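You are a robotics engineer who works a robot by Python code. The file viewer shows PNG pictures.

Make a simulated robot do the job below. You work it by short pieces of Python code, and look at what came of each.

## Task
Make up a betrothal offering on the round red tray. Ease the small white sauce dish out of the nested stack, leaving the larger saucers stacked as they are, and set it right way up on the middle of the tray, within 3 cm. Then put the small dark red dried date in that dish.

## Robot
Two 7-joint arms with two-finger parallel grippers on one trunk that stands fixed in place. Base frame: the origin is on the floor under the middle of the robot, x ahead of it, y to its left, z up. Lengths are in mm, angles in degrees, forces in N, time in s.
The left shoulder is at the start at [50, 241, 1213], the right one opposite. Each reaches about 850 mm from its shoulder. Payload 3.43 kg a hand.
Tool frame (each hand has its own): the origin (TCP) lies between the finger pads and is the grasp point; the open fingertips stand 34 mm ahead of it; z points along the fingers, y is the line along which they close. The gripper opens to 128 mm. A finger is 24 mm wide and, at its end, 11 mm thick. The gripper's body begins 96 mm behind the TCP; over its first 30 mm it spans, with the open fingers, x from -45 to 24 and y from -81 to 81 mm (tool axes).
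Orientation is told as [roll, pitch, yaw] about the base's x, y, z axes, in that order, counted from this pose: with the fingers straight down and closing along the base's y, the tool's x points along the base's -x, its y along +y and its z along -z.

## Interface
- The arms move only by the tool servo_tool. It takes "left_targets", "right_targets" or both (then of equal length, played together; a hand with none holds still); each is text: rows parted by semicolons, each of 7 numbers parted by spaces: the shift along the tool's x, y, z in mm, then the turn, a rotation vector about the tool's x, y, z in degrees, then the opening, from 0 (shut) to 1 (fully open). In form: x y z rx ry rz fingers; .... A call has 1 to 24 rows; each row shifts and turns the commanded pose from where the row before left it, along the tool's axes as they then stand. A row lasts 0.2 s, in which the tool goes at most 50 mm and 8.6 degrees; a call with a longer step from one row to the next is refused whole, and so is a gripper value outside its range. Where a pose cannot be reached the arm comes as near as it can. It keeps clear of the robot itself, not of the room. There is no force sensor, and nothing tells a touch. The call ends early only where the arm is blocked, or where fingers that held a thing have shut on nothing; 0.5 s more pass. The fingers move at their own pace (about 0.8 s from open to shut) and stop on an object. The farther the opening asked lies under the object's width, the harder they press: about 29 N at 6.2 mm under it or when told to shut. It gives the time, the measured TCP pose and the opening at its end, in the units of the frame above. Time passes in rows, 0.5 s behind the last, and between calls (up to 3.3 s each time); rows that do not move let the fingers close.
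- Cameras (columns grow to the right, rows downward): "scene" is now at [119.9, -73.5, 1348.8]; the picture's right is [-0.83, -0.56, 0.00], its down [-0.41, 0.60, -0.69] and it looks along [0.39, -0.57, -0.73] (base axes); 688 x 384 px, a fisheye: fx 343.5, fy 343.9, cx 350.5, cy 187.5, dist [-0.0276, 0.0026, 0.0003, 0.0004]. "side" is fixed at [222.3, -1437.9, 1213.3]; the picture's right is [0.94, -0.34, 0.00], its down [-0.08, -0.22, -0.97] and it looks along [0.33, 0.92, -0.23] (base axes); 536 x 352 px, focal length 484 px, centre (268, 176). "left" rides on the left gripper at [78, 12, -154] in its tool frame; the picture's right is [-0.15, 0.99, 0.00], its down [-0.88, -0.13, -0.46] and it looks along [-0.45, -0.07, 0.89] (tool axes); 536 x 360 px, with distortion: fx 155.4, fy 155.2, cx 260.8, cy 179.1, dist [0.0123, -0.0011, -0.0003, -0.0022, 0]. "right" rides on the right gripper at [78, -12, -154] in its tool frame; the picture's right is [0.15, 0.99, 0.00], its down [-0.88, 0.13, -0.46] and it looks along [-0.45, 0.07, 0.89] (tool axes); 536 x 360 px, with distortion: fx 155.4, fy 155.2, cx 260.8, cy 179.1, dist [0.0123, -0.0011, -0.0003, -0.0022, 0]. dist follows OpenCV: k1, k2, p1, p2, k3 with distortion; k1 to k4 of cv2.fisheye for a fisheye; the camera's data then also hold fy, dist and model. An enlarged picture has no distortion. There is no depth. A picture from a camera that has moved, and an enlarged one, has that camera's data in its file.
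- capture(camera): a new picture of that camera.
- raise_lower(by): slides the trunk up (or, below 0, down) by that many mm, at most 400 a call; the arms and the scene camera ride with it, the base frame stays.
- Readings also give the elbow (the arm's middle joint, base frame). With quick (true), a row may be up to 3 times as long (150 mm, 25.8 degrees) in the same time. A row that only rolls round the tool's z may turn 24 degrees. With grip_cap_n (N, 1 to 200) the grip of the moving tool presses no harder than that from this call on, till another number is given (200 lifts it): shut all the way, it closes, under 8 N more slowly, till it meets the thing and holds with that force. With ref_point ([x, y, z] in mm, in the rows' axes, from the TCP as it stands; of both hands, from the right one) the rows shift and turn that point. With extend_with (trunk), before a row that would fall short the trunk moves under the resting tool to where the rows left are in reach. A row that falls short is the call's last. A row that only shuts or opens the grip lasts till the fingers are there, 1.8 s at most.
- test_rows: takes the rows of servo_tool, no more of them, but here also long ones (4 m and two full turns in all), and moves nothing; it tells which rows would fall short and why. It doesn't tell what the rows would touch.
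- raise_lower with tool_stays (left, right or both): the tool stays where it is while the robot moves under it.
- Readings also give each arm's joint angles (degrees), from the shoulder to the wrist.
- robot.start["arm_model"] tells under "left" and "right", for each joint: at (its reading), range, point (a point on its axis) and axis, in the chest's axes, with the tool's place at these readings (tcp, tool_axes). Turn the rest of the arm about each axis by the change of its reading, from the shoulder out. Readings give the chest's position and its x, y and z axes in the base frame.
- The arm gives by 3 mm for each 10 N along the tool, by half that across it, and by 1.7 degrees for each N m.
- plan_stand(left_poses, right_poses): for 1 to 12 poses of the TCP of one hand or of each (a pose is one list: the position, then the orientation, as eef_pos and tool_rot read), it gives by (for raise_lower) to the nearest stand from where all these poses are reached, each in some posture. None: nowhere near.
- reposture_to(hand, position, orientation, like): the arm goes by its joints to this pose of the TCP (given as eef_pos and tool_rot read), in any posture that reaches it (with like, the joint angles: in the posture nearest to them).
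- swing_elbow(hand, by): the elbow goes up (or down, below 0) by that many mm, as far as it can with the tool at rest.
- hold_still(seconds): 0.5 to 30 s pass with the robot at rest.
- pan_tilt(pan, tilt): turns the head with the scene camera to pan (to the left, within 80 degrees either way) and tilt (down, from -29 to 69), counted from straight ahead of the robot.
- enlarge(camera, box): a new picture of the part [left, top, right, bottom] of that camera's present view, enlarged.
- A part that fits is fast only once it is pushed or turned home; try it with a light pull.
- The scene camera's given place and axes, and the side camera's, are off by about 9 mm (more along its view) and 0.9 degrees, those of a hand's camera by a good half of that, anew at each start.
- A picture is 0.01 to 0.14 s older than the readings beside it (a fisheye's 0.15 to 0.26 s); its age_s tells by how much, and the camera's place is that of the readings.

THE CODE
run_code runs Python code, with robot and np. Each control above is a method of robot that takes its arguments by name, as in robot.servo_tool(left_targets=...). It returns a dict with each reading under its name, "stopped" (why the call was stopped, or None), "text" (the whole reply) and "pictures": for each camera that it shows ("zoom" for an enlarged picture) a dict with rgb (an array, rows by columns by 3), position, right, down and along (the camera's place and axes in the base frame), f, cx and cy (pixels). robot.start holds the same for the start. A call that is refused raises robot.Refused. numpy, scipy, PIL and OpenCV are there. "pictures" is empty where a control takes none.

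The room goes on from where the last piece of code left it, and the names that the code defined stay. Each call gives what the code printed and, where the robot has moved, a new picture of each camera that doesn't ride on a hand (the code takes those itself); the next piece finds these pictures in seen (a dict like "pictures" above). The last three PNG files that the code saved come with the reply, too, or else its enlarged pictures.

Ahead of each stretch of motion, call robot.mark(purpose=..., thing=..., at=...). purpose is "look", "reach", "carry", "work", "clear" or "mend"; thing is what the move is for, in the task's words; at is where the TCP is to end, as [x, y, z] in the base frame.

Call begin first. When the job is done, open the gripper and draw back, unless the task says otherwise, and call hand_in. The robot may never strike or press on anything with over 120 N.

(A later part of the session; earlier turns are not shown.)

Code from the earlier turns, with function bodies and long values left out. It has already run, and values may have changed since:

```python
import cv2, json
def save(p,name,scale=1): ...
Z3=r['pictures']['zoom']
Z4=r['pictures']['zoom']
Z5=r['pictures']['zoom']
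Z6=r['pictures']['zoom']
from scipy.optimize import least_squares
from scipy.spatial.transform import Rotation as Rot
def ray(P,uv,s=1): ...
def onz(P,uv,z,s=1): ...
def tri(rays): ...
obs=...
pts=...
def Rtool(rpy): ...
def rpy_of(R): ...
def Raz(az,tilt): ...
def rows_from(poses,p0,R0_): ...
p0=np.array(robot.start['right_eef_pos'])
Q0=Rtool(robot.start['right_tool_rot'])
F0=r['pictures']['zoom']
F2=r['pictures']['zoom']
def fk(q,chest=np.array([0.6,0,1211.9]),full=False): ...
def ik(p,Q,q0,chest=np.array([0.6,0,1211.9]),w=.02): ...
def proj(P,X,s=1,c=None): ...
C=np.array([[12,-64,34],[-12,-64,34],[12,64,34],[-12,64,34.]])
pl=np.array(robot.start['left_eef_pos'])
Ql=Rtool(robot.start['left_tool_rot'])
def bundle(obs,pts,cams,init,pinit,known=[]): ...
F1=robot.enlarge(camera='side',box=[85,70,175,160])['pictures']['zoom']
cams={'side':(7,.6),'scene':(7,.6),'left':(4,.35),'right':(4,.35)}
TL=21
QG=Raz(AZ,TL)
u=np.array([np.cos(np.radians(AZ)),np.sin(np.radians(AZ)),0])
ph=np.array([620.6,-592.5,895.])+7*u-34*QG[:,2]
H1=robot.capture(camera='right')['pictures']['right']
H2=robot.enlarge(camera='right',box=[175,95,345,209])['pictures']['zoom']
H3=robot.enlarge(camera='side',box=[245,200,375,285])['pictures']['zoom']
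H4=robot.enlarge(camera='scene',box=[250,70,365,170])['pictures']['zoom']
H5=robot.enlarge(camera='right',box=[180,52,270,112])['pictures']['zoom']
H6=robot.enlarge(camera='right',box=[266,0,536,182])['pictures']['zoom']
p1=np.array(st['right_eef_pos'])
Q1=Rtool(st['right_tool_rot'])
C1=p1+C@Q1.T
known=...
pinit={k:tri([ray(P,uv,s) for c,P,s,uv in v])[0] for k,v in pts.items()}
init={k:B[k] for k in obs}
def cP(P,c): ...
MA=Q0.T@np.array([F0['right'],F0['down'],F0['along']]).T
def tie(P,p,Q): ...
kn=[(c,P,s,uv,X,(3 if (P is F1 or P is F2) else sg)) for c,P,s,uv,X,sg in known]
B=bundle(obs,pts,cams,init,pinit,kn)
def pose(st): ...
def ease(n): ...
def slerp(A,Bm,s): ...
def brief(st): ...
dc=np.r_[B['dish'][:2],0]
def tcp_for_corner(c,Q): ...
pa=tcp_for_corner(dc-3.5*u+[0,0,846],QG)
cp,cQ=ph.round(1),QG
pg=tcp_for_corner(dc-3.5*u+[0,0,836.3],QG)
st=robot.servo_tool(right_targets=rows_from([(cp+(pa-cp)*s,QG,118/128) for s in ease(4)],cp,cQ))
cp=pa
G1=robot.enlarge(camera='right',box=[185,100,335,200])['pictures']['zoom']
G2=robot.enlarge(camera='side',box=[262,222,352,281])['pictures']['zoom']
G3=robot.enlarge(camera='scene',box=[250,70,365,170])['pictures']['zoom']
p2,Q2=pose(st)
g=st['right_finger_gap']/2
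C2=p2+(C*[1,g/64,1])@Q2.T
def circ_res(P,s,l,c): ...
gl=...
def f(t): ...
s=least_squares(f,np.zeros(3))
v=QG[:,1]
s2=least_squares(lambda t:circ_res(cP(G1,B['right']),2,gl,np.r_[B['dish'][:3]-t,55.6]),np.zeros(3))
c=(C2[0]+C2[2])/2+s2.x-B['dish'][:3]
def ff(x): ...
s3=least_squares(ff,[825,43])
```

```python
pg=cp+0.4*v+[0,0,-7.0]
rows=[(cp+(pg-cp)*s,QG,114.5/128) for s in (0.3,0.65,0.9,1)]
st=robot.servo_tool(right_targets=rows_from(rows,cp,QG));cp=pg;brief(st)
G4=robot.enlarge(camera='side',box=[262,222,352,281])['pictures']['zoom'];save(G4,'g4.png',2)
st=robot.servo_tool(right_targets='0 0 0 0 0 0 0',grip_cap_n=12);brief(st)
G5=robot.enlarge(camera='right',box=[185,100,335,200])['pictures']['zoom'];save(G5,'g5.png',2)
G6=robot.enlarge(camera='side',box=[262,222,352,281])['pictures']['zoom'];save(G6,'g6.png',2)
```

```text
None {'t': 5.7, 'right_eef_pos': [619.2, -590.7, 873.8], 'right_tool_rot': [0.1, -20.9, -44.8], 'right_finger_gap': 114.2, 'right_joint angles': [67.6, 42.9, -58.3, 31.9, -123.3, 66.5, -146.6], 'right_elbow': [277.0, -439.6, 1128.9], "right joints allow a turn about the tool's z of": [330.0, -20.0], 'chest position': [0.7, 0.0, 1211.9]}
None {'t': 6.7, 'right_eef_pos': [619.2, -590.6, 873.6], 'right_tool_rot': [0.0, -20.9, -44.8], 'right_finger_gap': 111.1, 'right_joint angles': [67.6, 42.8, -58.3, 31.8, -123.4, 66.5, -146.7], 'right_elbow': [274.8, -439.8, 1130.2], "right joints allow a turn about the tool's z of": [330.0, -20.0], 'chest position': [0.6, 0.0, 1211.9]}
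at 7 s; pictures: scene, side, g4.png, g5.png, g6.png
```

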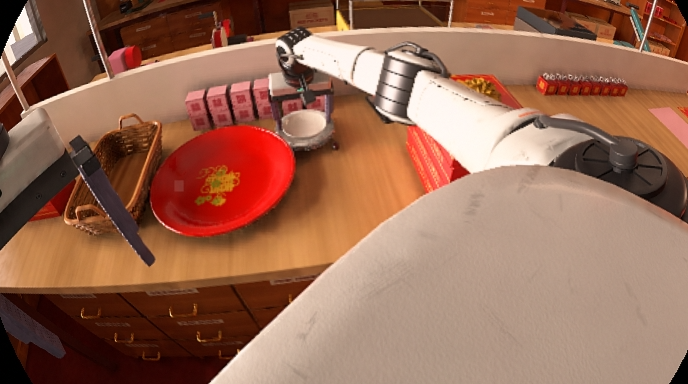

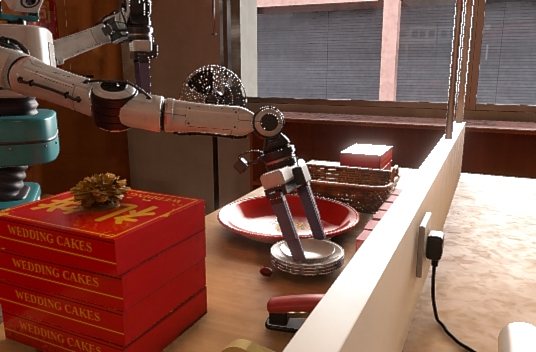

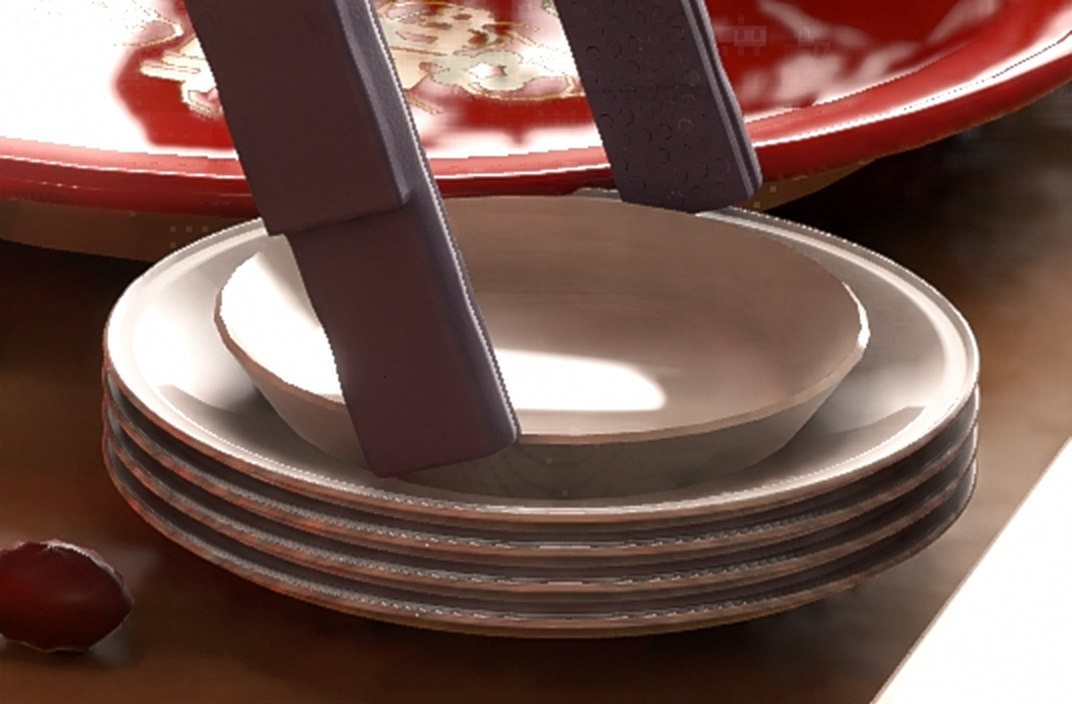

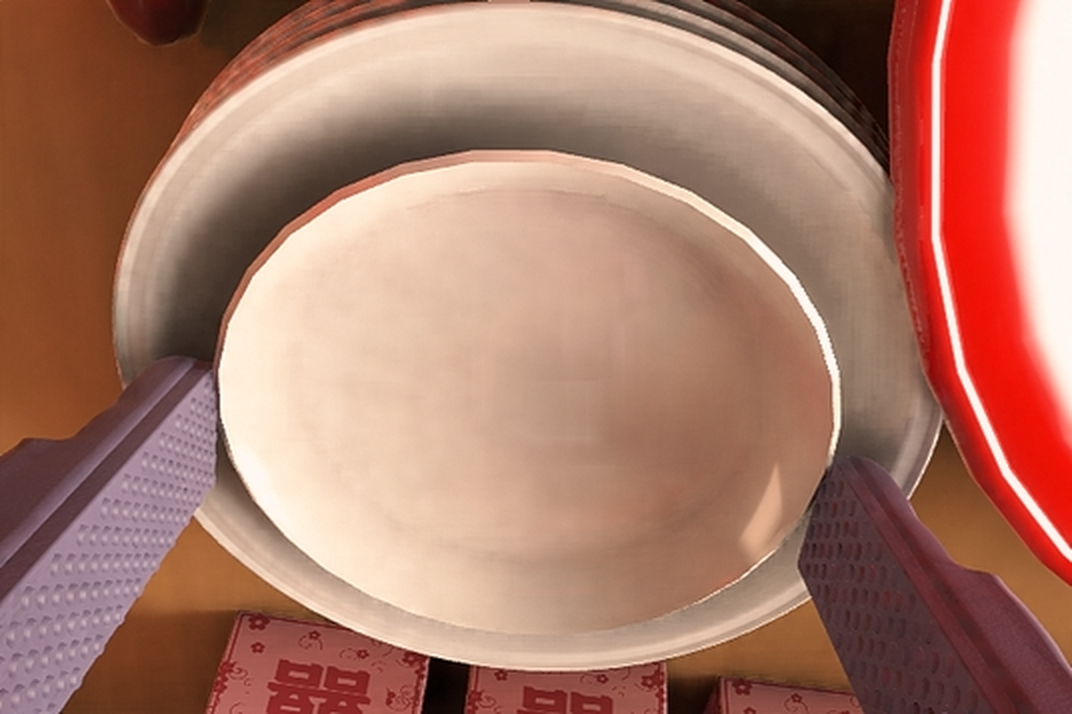

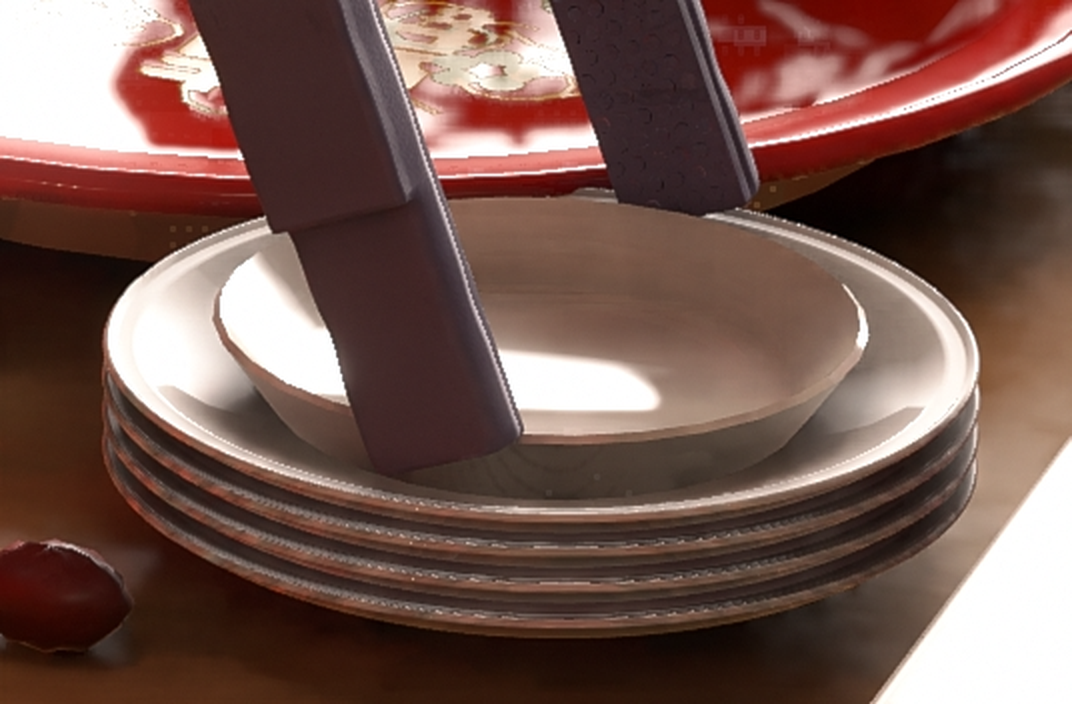

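```python
pgrip,Qgrip=pose(st)
pl1=cp+[0,0,24]
robot.mark(purpose='carry',thing='small white sauce dish',at=pl1.round(1).tolist())
st=robot.servo_tool(right_targets=rows_from([(cp+(pl1-cp)*s,QG,0) for s in ease(6)],cp,QG));cp=pl1;brief(st)
G7=robot.enlarge(camera='right',box=[185,100,335,200])['pictures']['zoom'];save(G7,'g7.png',2)
G8=robot.enlarge(camera='side',box=[262,222,352,281])['pictures']['zoom'];save(G8,'g8.png',2)
G9=robot.enlarge(camera='scene',box=[250,70,365,170])['pictures']['zoom'];save(G9,'g9.png',1.5)
```

```text
None {'t': 8.2, 'right_eef_pos': [618.6, -590.8, 899.3], 'right_tool_rot': [0.1, -20.9, -44.8], 'right_finger_gap': 111.1, 'right_joint angles': [69.4, 44.5, -58.5, 35.0, -123.4, 69.7, -145.8], 'right_elbow': [273.1, -447.8, 1140.3], "right joints allow a turn about the tool's z of": [330.0, -20.0], 'chest position': [0.7, 0.0, 1211.9]}
at 8 s; pictures: scene, side, g7.png, g8.png, g9.png
```

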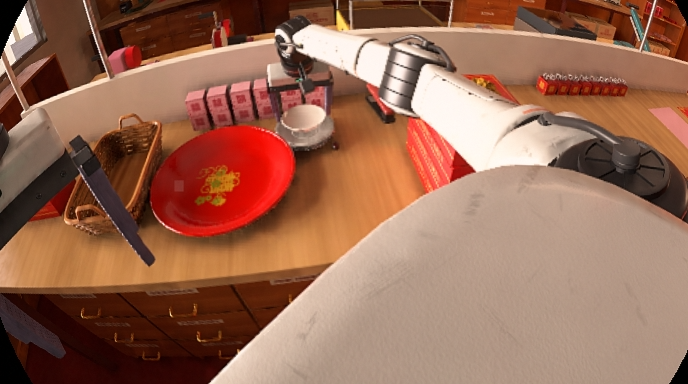

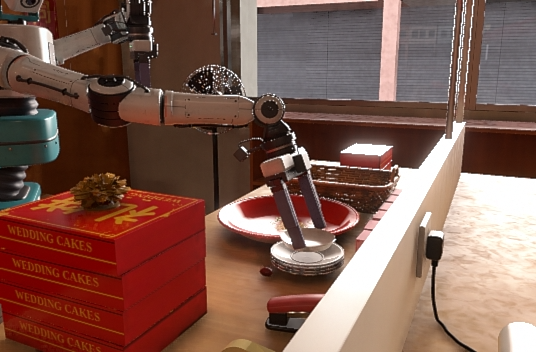

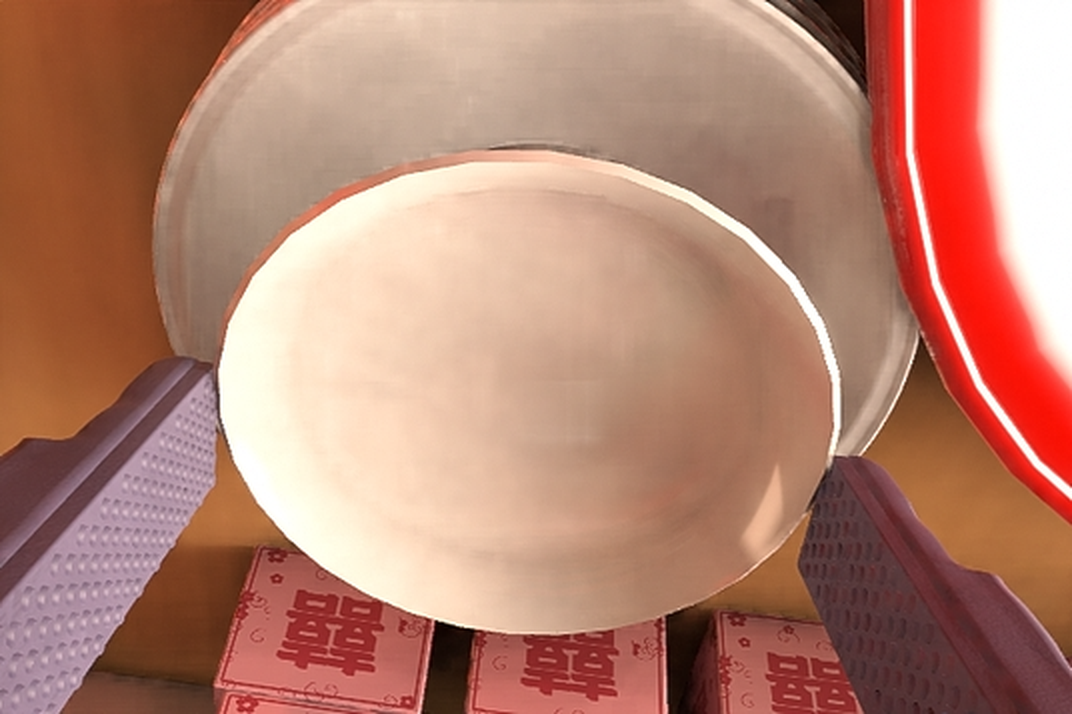

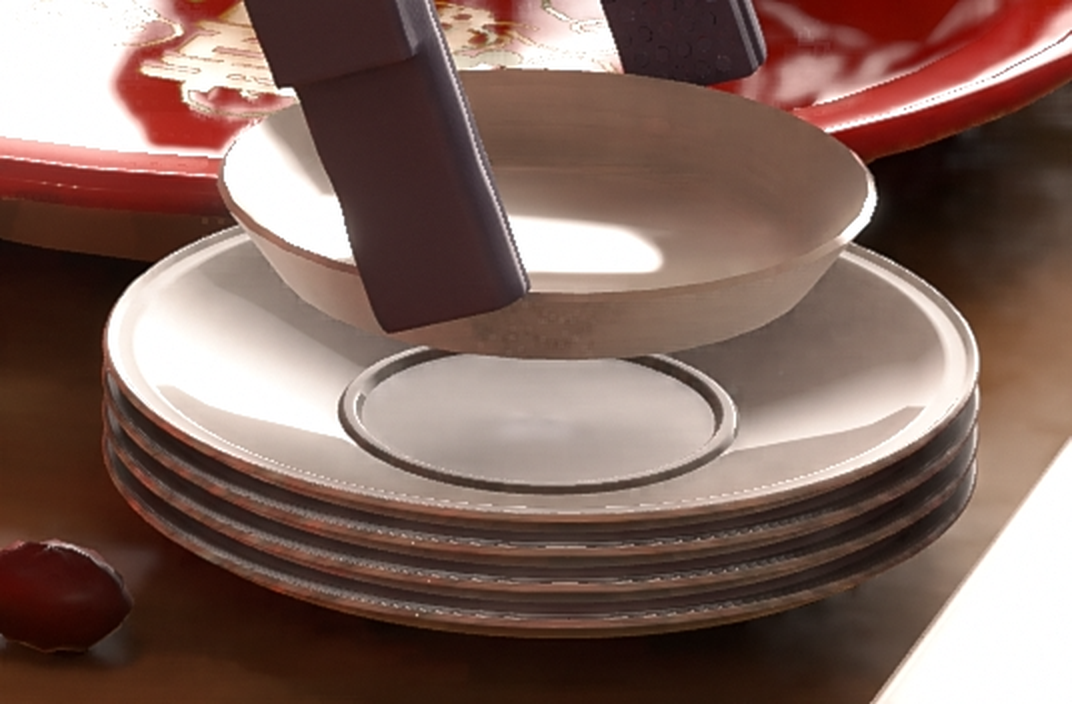

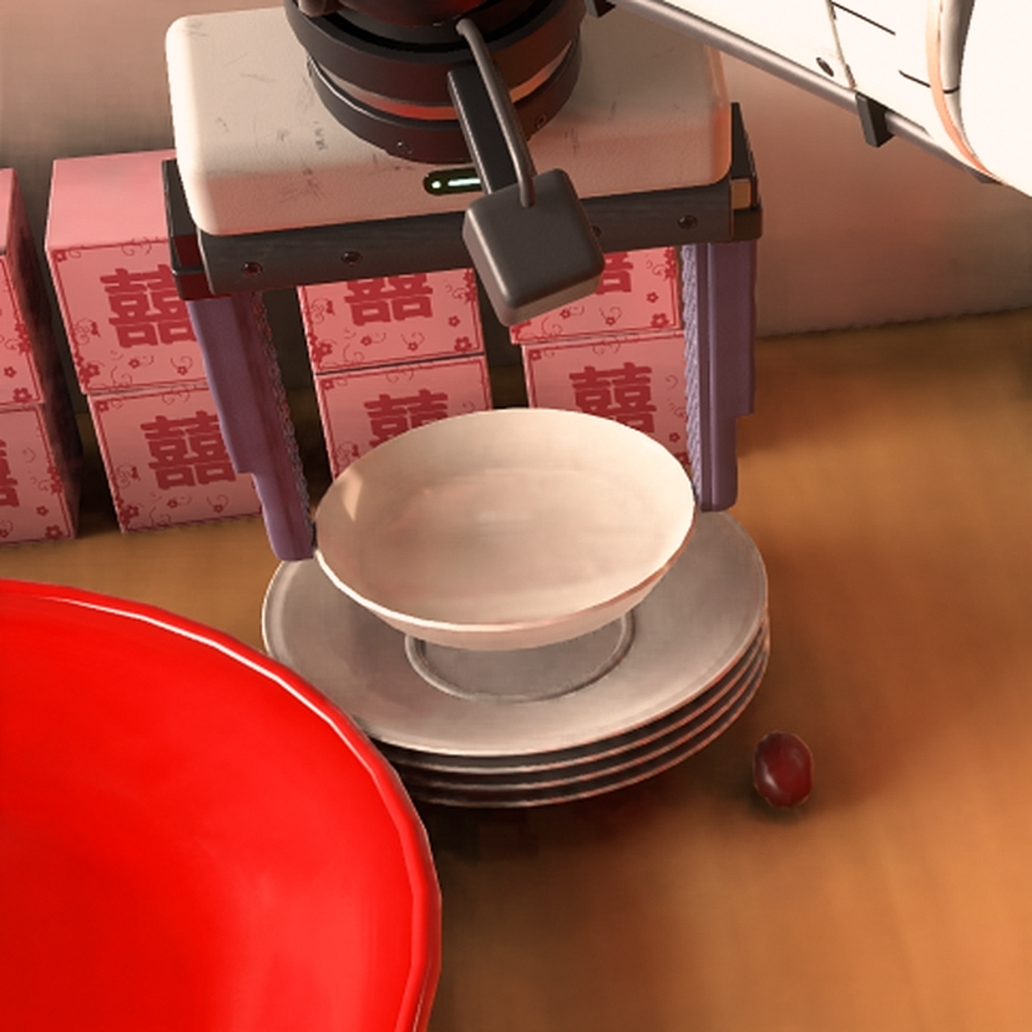

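```python
def ff(c):
    return np.r_[circ_res(cP(G8,B['side']),2,[(350,410),(728,420),(540,480),(420,463),(660,466),(400,360),(680,365)],c),circ_res(cP(G9,B['scene']),1.5,[(412,650),(630,630),(510,695),(590,677),(440,682)],c)]
s4=least_squares(ff,[621,-594,825,32]);print(s4.x,s4.fun.round(1))
from scipy.interpolate import CubicSpline
def bez(P,n):
    P=np.array(P,float);from math import comb
    t=np.linspace(0,1,400)[:,None];k=len(P)-1
    c=sum(comb(k,i)*t**i*(1-t)**(k-i)*P[i] for i in range(k+1))
    L=np.r_[0,np.cumsum(np.linalg.norm(np.diff(c,axis=0),axis=1))]
    return [np.array([np.interp(s*L[-1],L,c[:,j]) for j in range(3)]) for s in ease(n)]
off=QG.T@(B['dish'][:3]-pg)   # rim centre in commanded tool frame
QT=Raz(-30,TL)
tc=B['tray'][:2]
pt=np.r_[tc,836]-QT@off
n=14
path=bez([cp,cp+[0,0,45],(cp+pt)/2*[1,1,0]+[0,0,935],pt*[1,1,0]+[0,0,935],pt],n)
rows=[(p,slerp(QG,QT,s),0) for p,s in zip(path,ease(n))]
for p,Q,g in rows:
    c=p+Q@off;print(c.round(),round(np.linalg.norm(c[:2]-tc)))
print(robot.test_rows(right_targets=rows_from(rows+[(pt-[0,0,18],QT,0)],cp,QG))['text'])
```

```text
[ 621.73558956 -594.47101019  825.03981195   32.52231801] [-0.1  0.1 -0.6 -0.1 -0.6 -0.9 -0.1  0.2  0.6 -0.4  0.2  0.4]
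[ 622. -594.  870.] 247
[ 623. -588.  880.] 241
[ 627. -573.  890.] 226
[ 632. -552.  895.] 203
[ 638. -526.  898.] 177
[ 645. -497.  899.] 147
[ 651. -467.  898.] 117
[ 658. -438.  894.] 86
[ 665. -410.  888.] 58
[ 670. -385.  879.] 32
[ 675. -367.  866.] 13
[ 677. -357.  851.] 3
[ 678. -354.  840.] 0
[ 678. -354.  836.] 0
every row is in reach
at 8 s; pictures: scene, side
```

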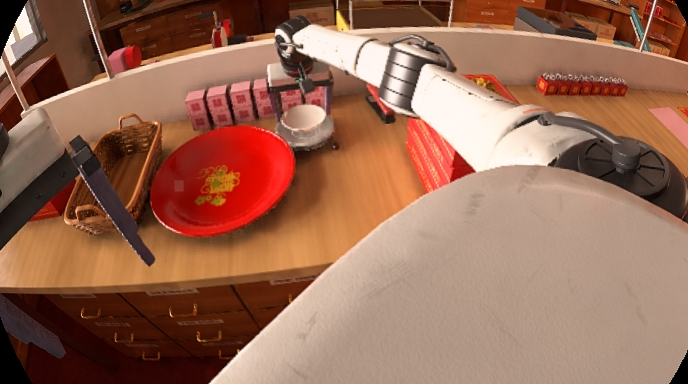

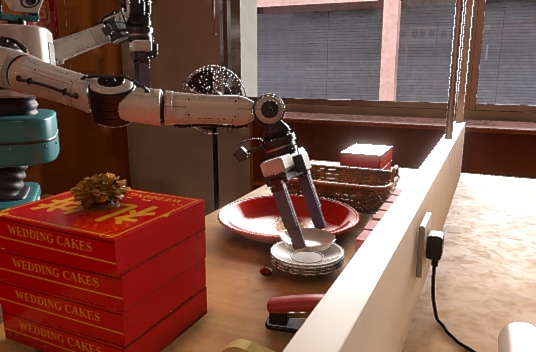

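```python
pt=np.r_[tc,827]-QT@off
n=16
path=bez([cp,cp+[0,0,45],(cp+pt)/2*[1,1,0]+[0,0,935],pt*[1,1,0]+[0,0,935],pt],n)
rows=[(p,slerp(QG,QT,s),0) for p,s in zip(path,ease(n))]
robot.mark(purpose='carry',thing='small white sauce dish',at=(pt-[0,0,7]).round(1).tolist())
st=robot.servo_tool(right_targets=rows_from(rows,cp,QG));cp=pt;cQ=QT;brief(st);print(pt)
T1=robot.enlarge(camera='right',box=[185,100,335,200])['pictures']['zoom'];save(T1,'t1.png',2)
T2=robot.enlarge(camera='side',box=[245,185,335,244])['pictures']['zoom'];save(T2,'t2.png',2)
T3=robot.enlarge(camera='scene',box=[130,100,330,250])['pictures']['zoom'];save(T3,'t3.png',1.5)
```

```text
None {'t': 11.9, 'right_eef_pos': [674.1, -351.3, 859.2], 'right_tool_rot': [0.0, -21.0, -30.1], 'right_finger_gap': 111.1, 'right_joint angles': [67.0, 29.5, -66.6, 49.6, -128.5, 71.6, -129.7], 'right_elbow': [306.0, -377.8, 1110.5], "right joints allow a turn about the tool's z of": [310.0, -40.0], 'chest position': [0.7, 0.0, 1211.9]}
[ 674.139656   -351.03807056  859.82728378]
at 12 s; pictures: scene, side, t1.png, t2.png, t3.png
```

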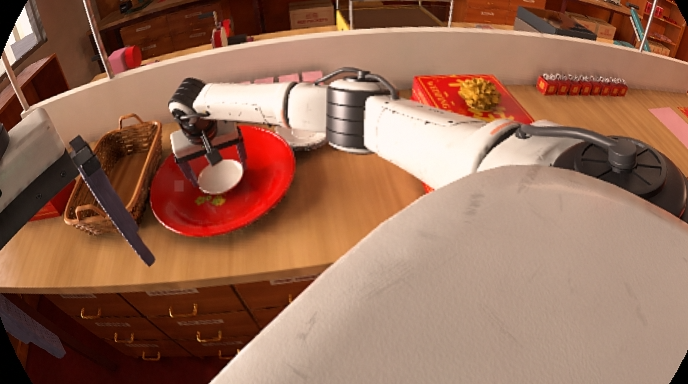

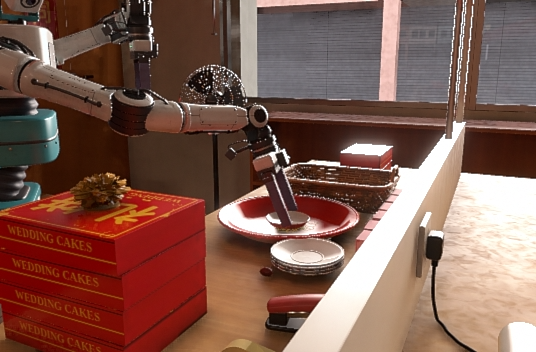

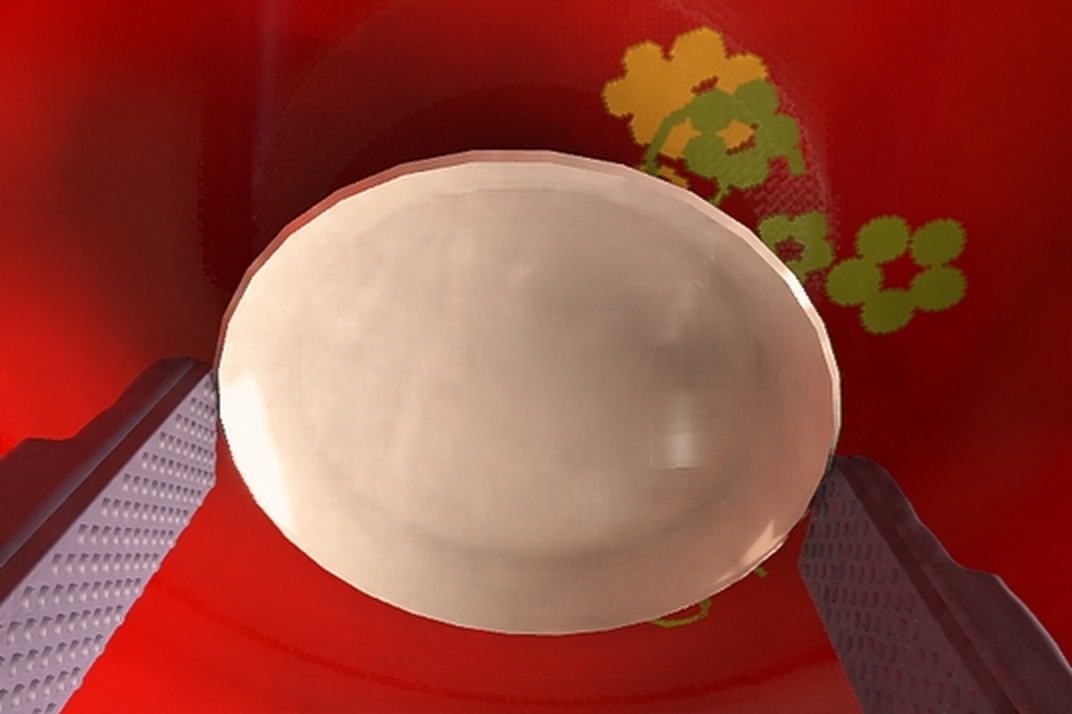

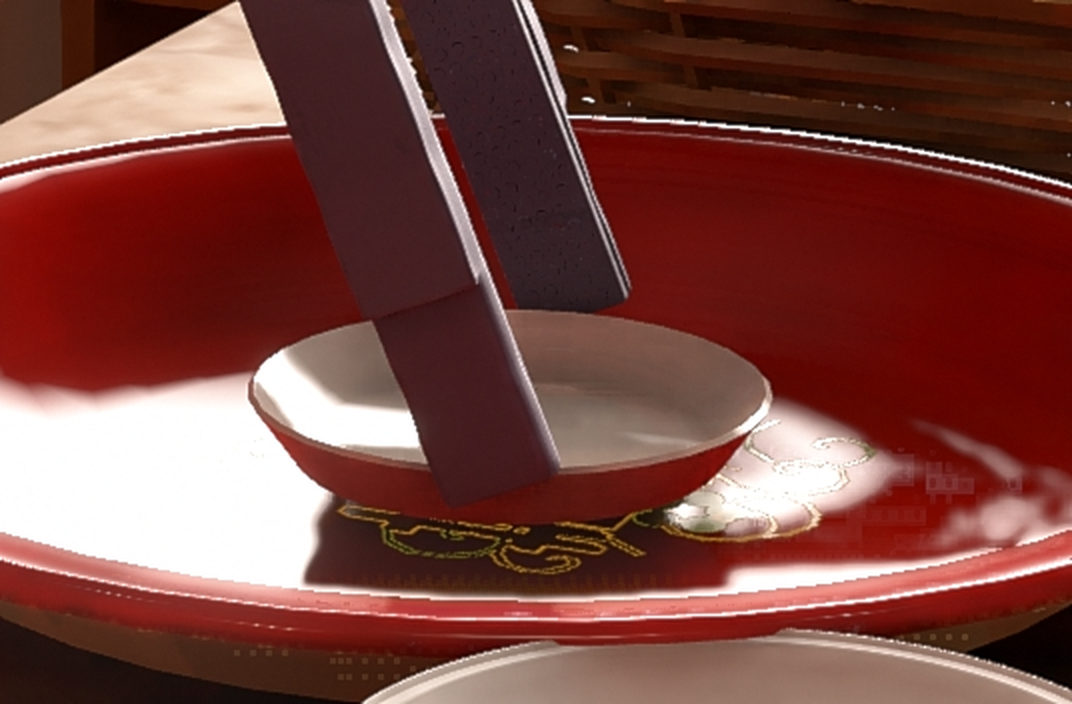

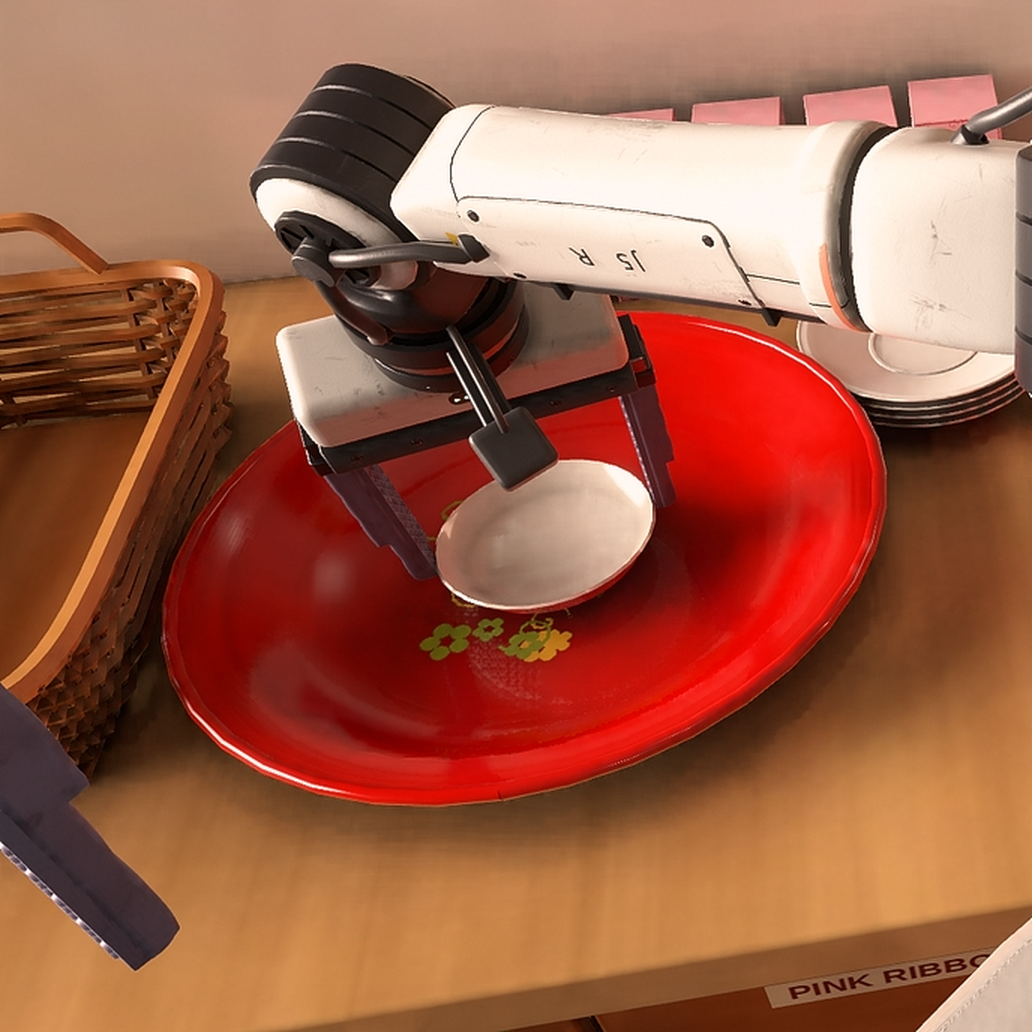

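```python
pd=cp+[0,0,-6.5]
st=robot.servo_tool(right_targets=rows_from([(cp+(pd-cp)*s,QT,0) for s in (.3,.6,.85,1)],cp,QT));cp=pd;brief(st);print(pd)
T4=robot.enlarge(camera='right',box=[185,100,335,200])['pictures']['zoom'];save(T4,'t4.png',2)
T5=robot.enlarge(camera='side',box=[245,185,335,244])['pictures']['zoom'];save(T5,'t5.png',2)
def shift(A,Bp,box,m=25):
    a=cv2.cvtColor(A['rgb'],cv2.COLOR_RGB2GRAY);b=cv2.cvtColor(Bp['rgb'],cv2.COLOR_RGB2GRAY)
    a=cv2.resize(a,None,fx=2,fy=2);b=cv2.resize(b,None,fx=2,fy=2);m*=2
    l,t,r,d=box;res=cv2.matchTemplate(b[t-m:d+m,l-m:r+m],a[t:d,l:r],cv2.TM_CCOEFF_NORMED);_,mx,_,loc=cv2.minMaxLoc(res);return np.array(loc)-m,round(mx,2)
print(shift(T2,T5,(620,305,760,380)),shift(T2,T5,(340,320,600,470)))
```

```text
None {'t': 13.1, 'right_eef_pos': [673.1, -352.9, 852.1], 'right_tool_rot': [0.0, -20.9, -30.1], 'right_finger_gap': 111.1, 'right_joint angles': [66.5, 29.3, -66.8, 49.0, -128.6, 70.8, -129.8], 'right_elbow': [307.3, -378.3, 1108.8], "right joints allow a turn about the tool's z of": [310.0, -40.0], 'chest position': [0.7, -0.1, 1211.9]}
[ 674.139656   -351.03807056  853.32728378]
(array([-7, 30]), 0.98) (array([-4, 32]), 1.0)
at 13 s; pictures: scene, side, t4.png, t5.png
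```

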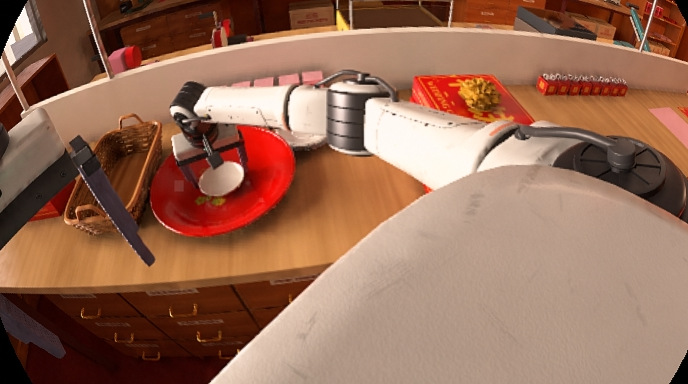

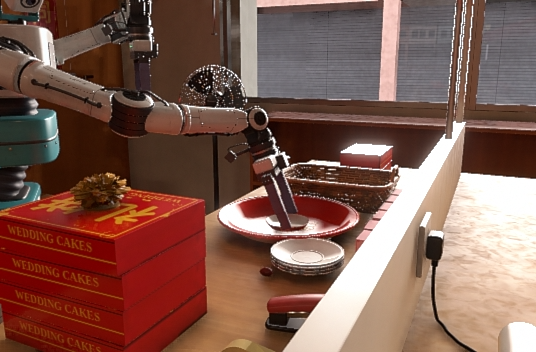

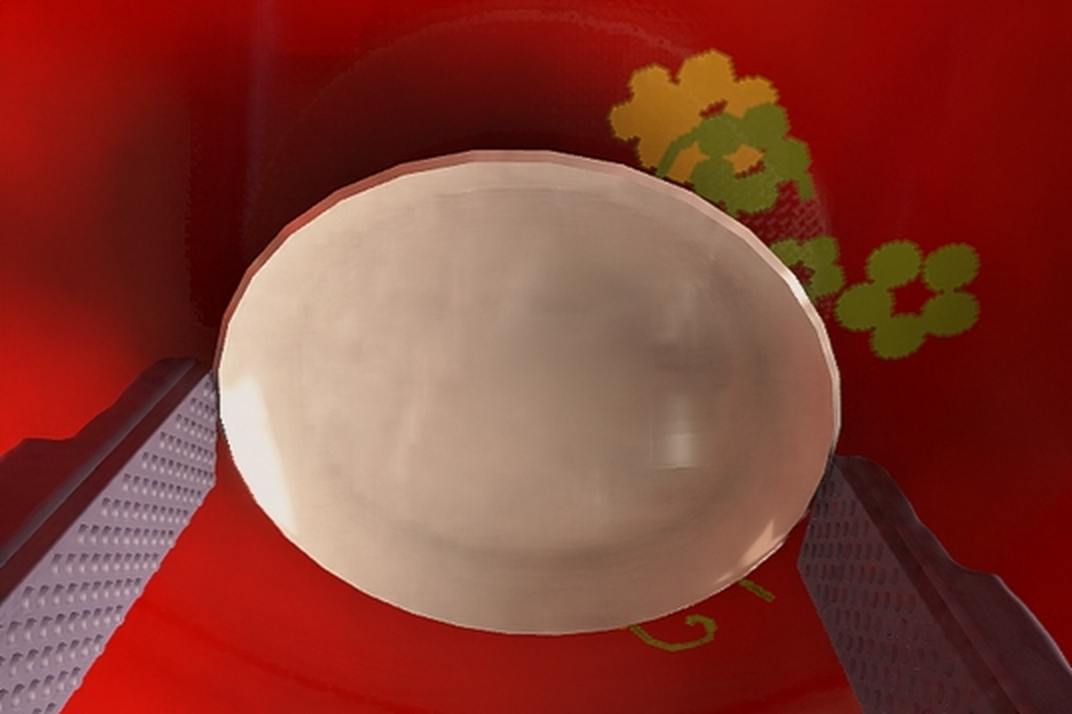

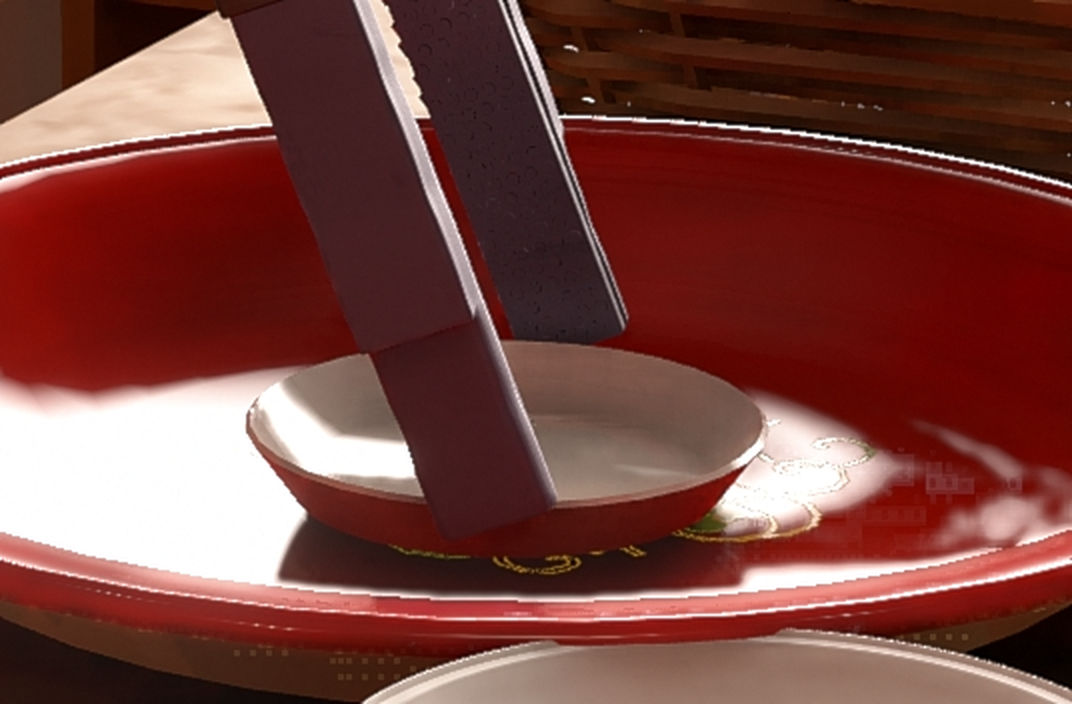

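```python
p3,Q3=pose(st);tie(T4,p3,Q3)
print(tri([ray(cP(T4,B['right']),(908,300),2),ray(cP(Z4,B['side']),(481,293),2),ray(cP(Z3,B['scene']),(445,641),1.5)]))
pd=cp+[0,0,-1.8]
st=robot.servo_tool(right_targets=rows_from([(cp+(pd-cp)*s,QT,0) for s in (.55,1)],cp,QT));cp=pd;brief(st);print(pd)
T6=robot.enlarge(camera='right',box=[185,100,335,200])['pictures']['zoom'];save(T6,'t6.png',2)
T7=robot.enlarge(camera='side',box=[245,185,335,244])['pictures']['zoom'];save(T7,'t7.png',2)
print(shift(T5,T7,(620,335,760,410)),shift(T5,T7,(340,350,600,500)),shift(T5,T7,(330,250,640,370)),shift(T4,T6,(845,230,990,370)))
```

```text
(array([ 683.47532189, -285.29503341,  801.98655273]), [0.7, 0.3, 0.7])
None {'t': 13.7, 'right_eef_pos': [672.9, -352.1, 851.7], 'right_tool_rot': [0.0, -20.9, -30.3], 'right_finger_gap': 111.1, 'right_joint angles': [66.4, 29.2, -66.8, 48.8, -128.6, 70.6, -129.8], 'right_elbow': [310.8, -374.1, 1107.1], "right joints allow a turn about the tool's z of": [310.0, -40.0], 'chest position': [0.7, 0.0, 1211.8]}
[ 674.139656   -351.03807056  851.52728378]
(array([-1,  2]), 0.99) (array([1, 3]), 1.0) (array([1, 3]), 0.99) (array([-1,  2]), 0.99)
at 14 s; pictures: scene, side, t6.png, t7.png
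```

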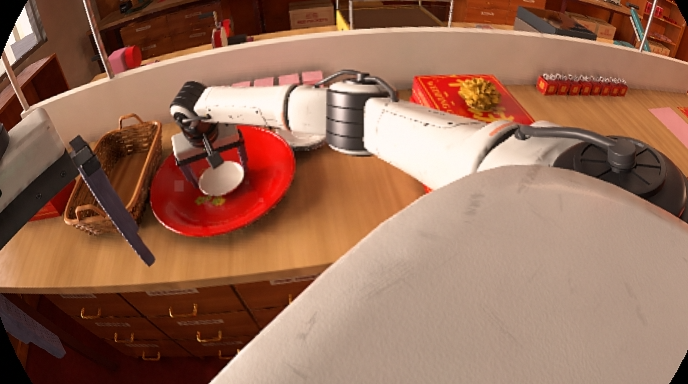

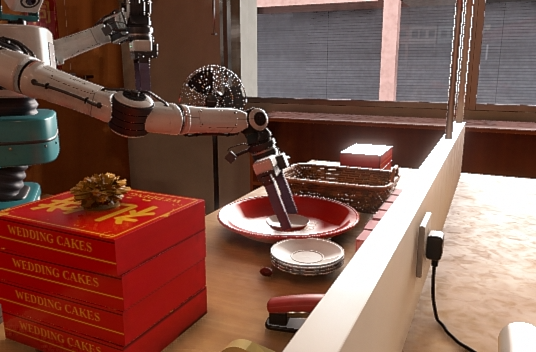

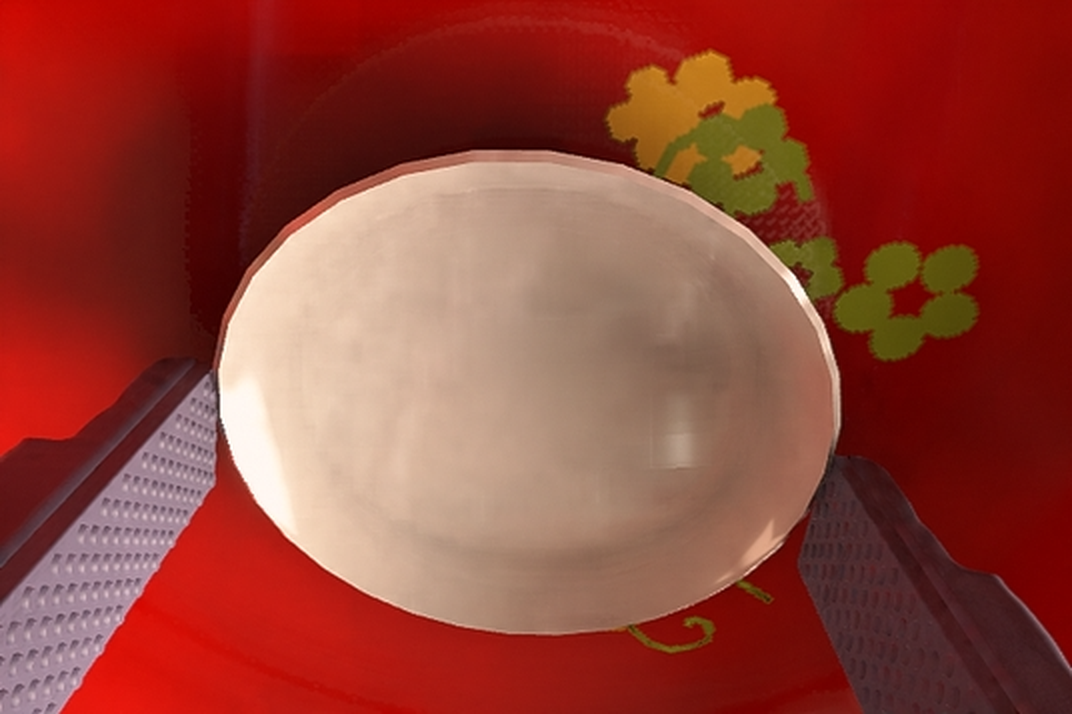

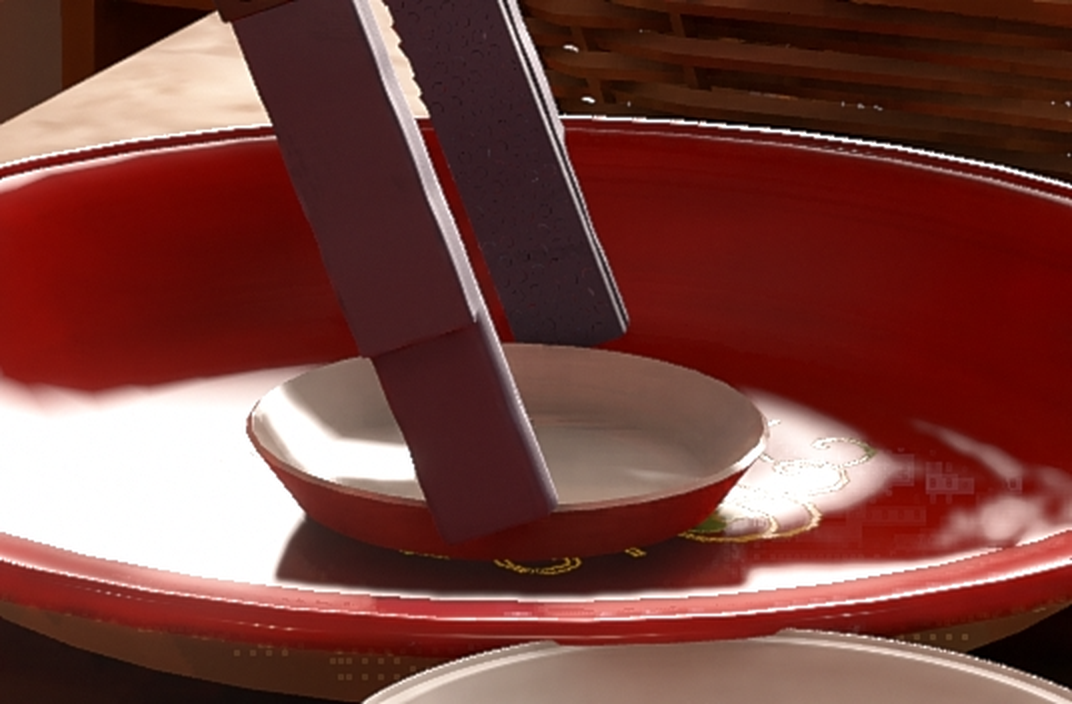

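```python
def ff(c):
    return np.r_[circ_res(cP(Z6,B['side']),2,[(620,560),(174,380),(1049,400),(400,532),(850,535),(260,478)],c),circ_res(cP(H4,B['scene']),1.5,[(510,805),(650,777),(769,655),(420,801)],c),circ_res(cP(H5,B['right']),2,[(950,325),(700,386),(560,487),(820,340)],c)]
s5=least_squares(ff,[621,-594,817,74]);print(s5.x,s5.fun.round(1))
sil=[(cP(H5,B['right']),2,[(428,191),(385,215),(365,310),(375,400),(405,450),(450,476),(503,460),(525,380),(530,310),(505,250),(475,203)]),
(cP(Z6,B['side']),2,[(39,518),(60,487),(120,468),(165,477),(195,505),(205,533),(185,560),(125,580),(80,568),(52,545)]),
(cP(H4,B['scene']),1.5,[(780,731),(756,745),(752,775),(765,800),(790,807),(810,793),(814,765),(803,740)])]
def fe(x):
    A=Rot.from_euler('z',x[3],degrees=True).as_matrix();r=[]
    for P,s,l in sil:
        for uv in l:
            o,d=ray(P,uv,s);o=A.T@(o-x[:3])/x[4:];d=A.T@d/x[4:];d/=np.linalg.norm(d);r.append((np.linalg.norm(np.cross(o,d))-1)*10)
    return r
s6=least_squares(fe,[530,-601,808,-41,15,9,9]);print(s6.x.round(1),np.round(s6.fun,1))
dt=s6.x[:3]
qn=np.array(st['right_joint angles'])
for az in (-14,-18,-22):
  for tl in (10,13,16):
    Q=Raz(az,tl);ud=np.array([np.cos(np.radians(az)),np.sin(np.radians(az)),0])
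    p=tcp_for_corner(dt*[1,1,0]-13*ud+[0,0,800.5],Q)
    q,e=ik(p,Q,qn);print(az,tl,q.round(),round(e,1),fk(q,full=True)[2][3].round(),robot.test_rows(right_targets=rows_from([(cp+[0,0,70],QT,1),(p+[0,0,80],Q,1),(p,Q,1)],cp,QT))['text'])
```

```text
[ 621.89030185 -594.82580173  818.27269179   74.67183661] [ 0.2  0.7  0.1  0.3 -0.4  0.2 -0.6  0.1  0.1  0.4 -0.1 -0.3 -0.4 -0. ]
[ 530.2 -601.6  807.9  -45.1   14.2    9.3    9. ] [-0.2 -0.  -0.7  0.   0.1  0.   0.6 -0.3  0.5 -0.1  0.2  0.6 -0.5 -0.2
  0.3 -0.2 -0.1 -0.7  0.1  0.4  0.3  0.  -0.1 -0.3 -0.1 -0.4 -0.1 -0.
  0.5]
-14 10 [  72.   64.  -91.   55.  -90.   61. -172.] 15.8 [ 198. -510. 1163.] right hand would fall short: row 2, 3 (row 2: joint 7 at its end (1 is at the shoulder); short by 19.0 mm and 1.0 degrees; another posture of the arm reaches the last pose; with extend_with the robot looks for a place from which the rows are in reach)
-14 13 [  71.   66.  -90.   58.  -90.   57. -172.] 9.9 [ 188. -515. 1164.] right hand would fall short: row 2, 3 (row 2: joint 7 at its end (1 is at the shoulder); short by 9.0 mm and 1.0 degrees; another posture of the arm reaches the last pose; with extend_with the robot looks for a place from which the rows are in reach)
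-14 16 [  69.   68.  -89.   60.  -90.   54. -172.] 4.4 [ 178. -520. 1164.] right hand would fall short: row 3 (row 3: joint 7 at its end (1 is at the shoulder); short by 13.0 mm and 0.0 degrees; another posture of the arm reaches the last pose; with extend_with the robot looks for a place from which the rows are in reach)
-18 10 [  70.   62.  -87.   51.  -90.   63. -172.] 5.6 [ 205. -505. 1157.] right hand would fall short: row 3 (row 3: joint 7 at its end (1 is at the shoulder); short by 24.0 mm and 0.0 degrees; another posture of the arm reaches the last pose; with extend_with the robot looks for a place from which the rows are in reach)
-18 13 [  58.   63.  -67.   54. -100.   64. -172.] 0.1 [ 188. -509. 1136.] every row is in reach
-18 16 [  52.   65.  -60.   60. -104.   62. -170.] 0.0 [ 172. -515. 1129.] every row is in reach
-22 10 [  56.   58.  -57.   49. -106.   71. -171.] 0.0 [ 203. -496. 1122.] every row is in reach
-22 13 [  54.   62.  -59.   55. -105.   67. -168.] 0.0 [ 187. -506. 1125.] every row is in reach
-22 16 [  52.   65.  -60.   60. -105.   63. -164.] 0.0 [ 173. -515. 1130.] every row is in reach
at 14 s; pictures: scene, side
```

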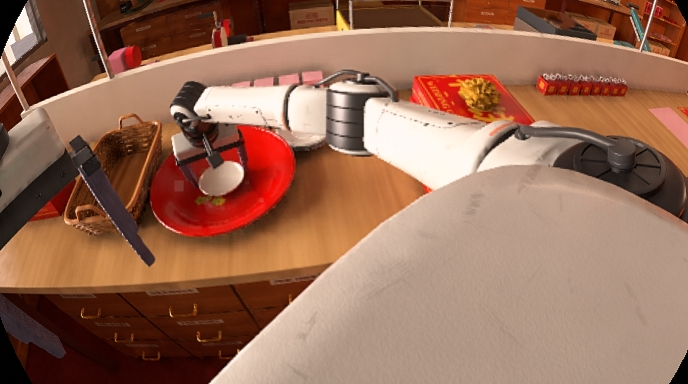

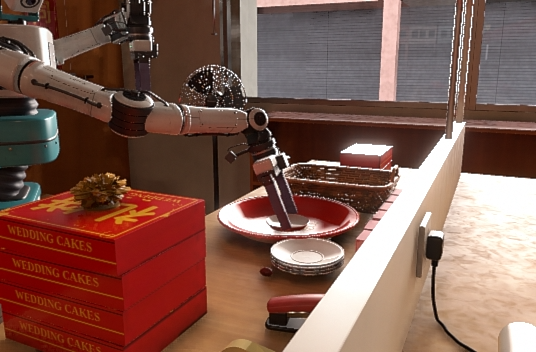

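```python
az,tl=-24,12
QD=Raz(az,tl);ud=np.array([np.cos(np.radians(az)),np.sin(np.radians(az)),0]);vd=QD[:,1]
pdg=tcp_for_corner(dt*[1,1,0]-14.7*ud+[0,0,800.8],QD)
pdh=pdg-9*ud+[0,0,22]
n=15
path=bez([cp,cp+[0,0,85],(cp+pdh)/2*[1,1,0]+[-15,0,950],pdh-35*ud+[0,0,85],pdh],n)
gs=[126,126,126,126,110,85,60,40]+[28]*7
rows=[(p,slerp(QT,QD,s),g/128) for p,s,g in zip(path,np.r_[0,0,ease(n-3),1],gs)]
sc=s5.x[:2]
def clear(p,Q,g):
    X=np.array([[x,sg*(g/2+y),z] for x in(-12,0,12) for sg in(-1,1) for y in(0,11) for z in np.arange(-10,35,2)])@Q.T+p
    m=(X[:,2]>816)&(X[:,2]<840)
    return round(X[:,2].min(),1),(round(np.linalg.norm(X[m,:2]-sc,axis=1).min()-74.7,1) if m.any() else None),round(np.linalg.norm(p[:2]-tc))
for p,Q,g in rows+[(pdg,QD,28/128)]: print(p.round(),clear(p,Q,g*128))
r=robot.test_rows(right_targets=rows_from(rows+[(pdg,QD,28/128)],cp,QT));print(r['text'])
assert 'every row' in r['text']
robot.mark(purpose='clear',thing='small white sauce dish',at=cp.round(1).tolist())
st=robot.servo_tool(right_targets='0 0 0 0 0 0 %.4f'%(126/128));brief(st)
assert st['right_finger_gap']>122
robot.mark(purpose='reach',thing='small dark red dried date',at=pdg.round(1).tolist())
st=robot.servo_tool(right_targets=rows_from(rows,cp,QT));cp=pdh;cQ=QD;brief(st);print(cp)
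E1=robot.enlarge(camera='right',box=[205,110,325,190])['pictures']['zoom'];save(E1,'e1.png',2)
E2=robot.enlarge(camera='side',box=[226,231,316,290])['pictures']['zoom'];save(E2,'e2.png',2)
E3=robot.enlarge(camera='scene',box=[270,80,385,180])['pictures']['zoom'];save(E3,'e3.png',1.5)
```

```text
[ 674. -351.  856.] (np.float64(820.2), np.float64(96.9), 5)
[ 672. -353.  869.] (np.float64(833.2), np.float64(98.4), 5)
[ 666. -361.  887.] (np.float64(851.0), None, 14)
[ 654. -376.  904.] (np.float64(868.2), None, 33)
[ 636. -398.  918.] (np.float64(881.5), None, 61)
[ 616. -424.  927.] (np.float64(890.7), None, 94)
[ 593. -452.  932.] (np.float64(895.8), None, 130)
[ 571. -481.  933.] (np.float64(897.1), None, 166)
[ 549. -510.  930.] (np.float64(894.3), None, 203)
[ 529. -537.  923.] (np.float64(887.1), None, 236)
[ 515. -561.  910.] (np.float64(874.6), None, 264)
[ 508. -580.  893.] (np.float64(857.2), None, 283)
[ 508. -589.  875.] (np.float64(839.5), np.float64(37.2), 290)
[ 511. -593.  863.] (np.float64(827.2), np.float64(10.3), 292)
[ 513. -594.  859.] (np.float64(822.8), np.float64(8.6), 292)
[ 521. -598.  837.] (np.float64(800.8), np.float64(2.3), 290)
every row is in reach
None {'t': 14.5, 'right_eef_pos': [673.0, -351.9, 851.6], 'right_tool_rot': [0.0, -20.9, -30.3], 'right_finger_gap': 126.1, 'right_joint angles': [66.4, 29.1, -66.8, 48.7, -128.6, 70.6, -129.8], 'right_elbow': [313.4, -376.1, 1107.9], "right joints allow a turn about the tool's z of": [310.0, -40.0], 'chest position': [0.6, 0.0, 1211.9]}
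None {'t': 18.3, 'right_eef_pos': [511.9, -593.9, 857.5], 'right_tool_rot': [0.0, -12.3, -23.9], 'right_finger_gap': 70.0, 'right_joint angles': [54.4, 65.1, -58.7, 60.6, -105.2, 69.9, -162.8], 'right_elbow': [175.0, -513.7, 1132.7], "right joints allow a turn about the tool's z of": [340.0, -10.0], 'chest position': [0.5, 0.0, 1212.0]}
[ 512.77466019 -593.90685243  858.55195871]
at 19 s; pictures: scene, side, e1.png, e2.png, e3.png
```

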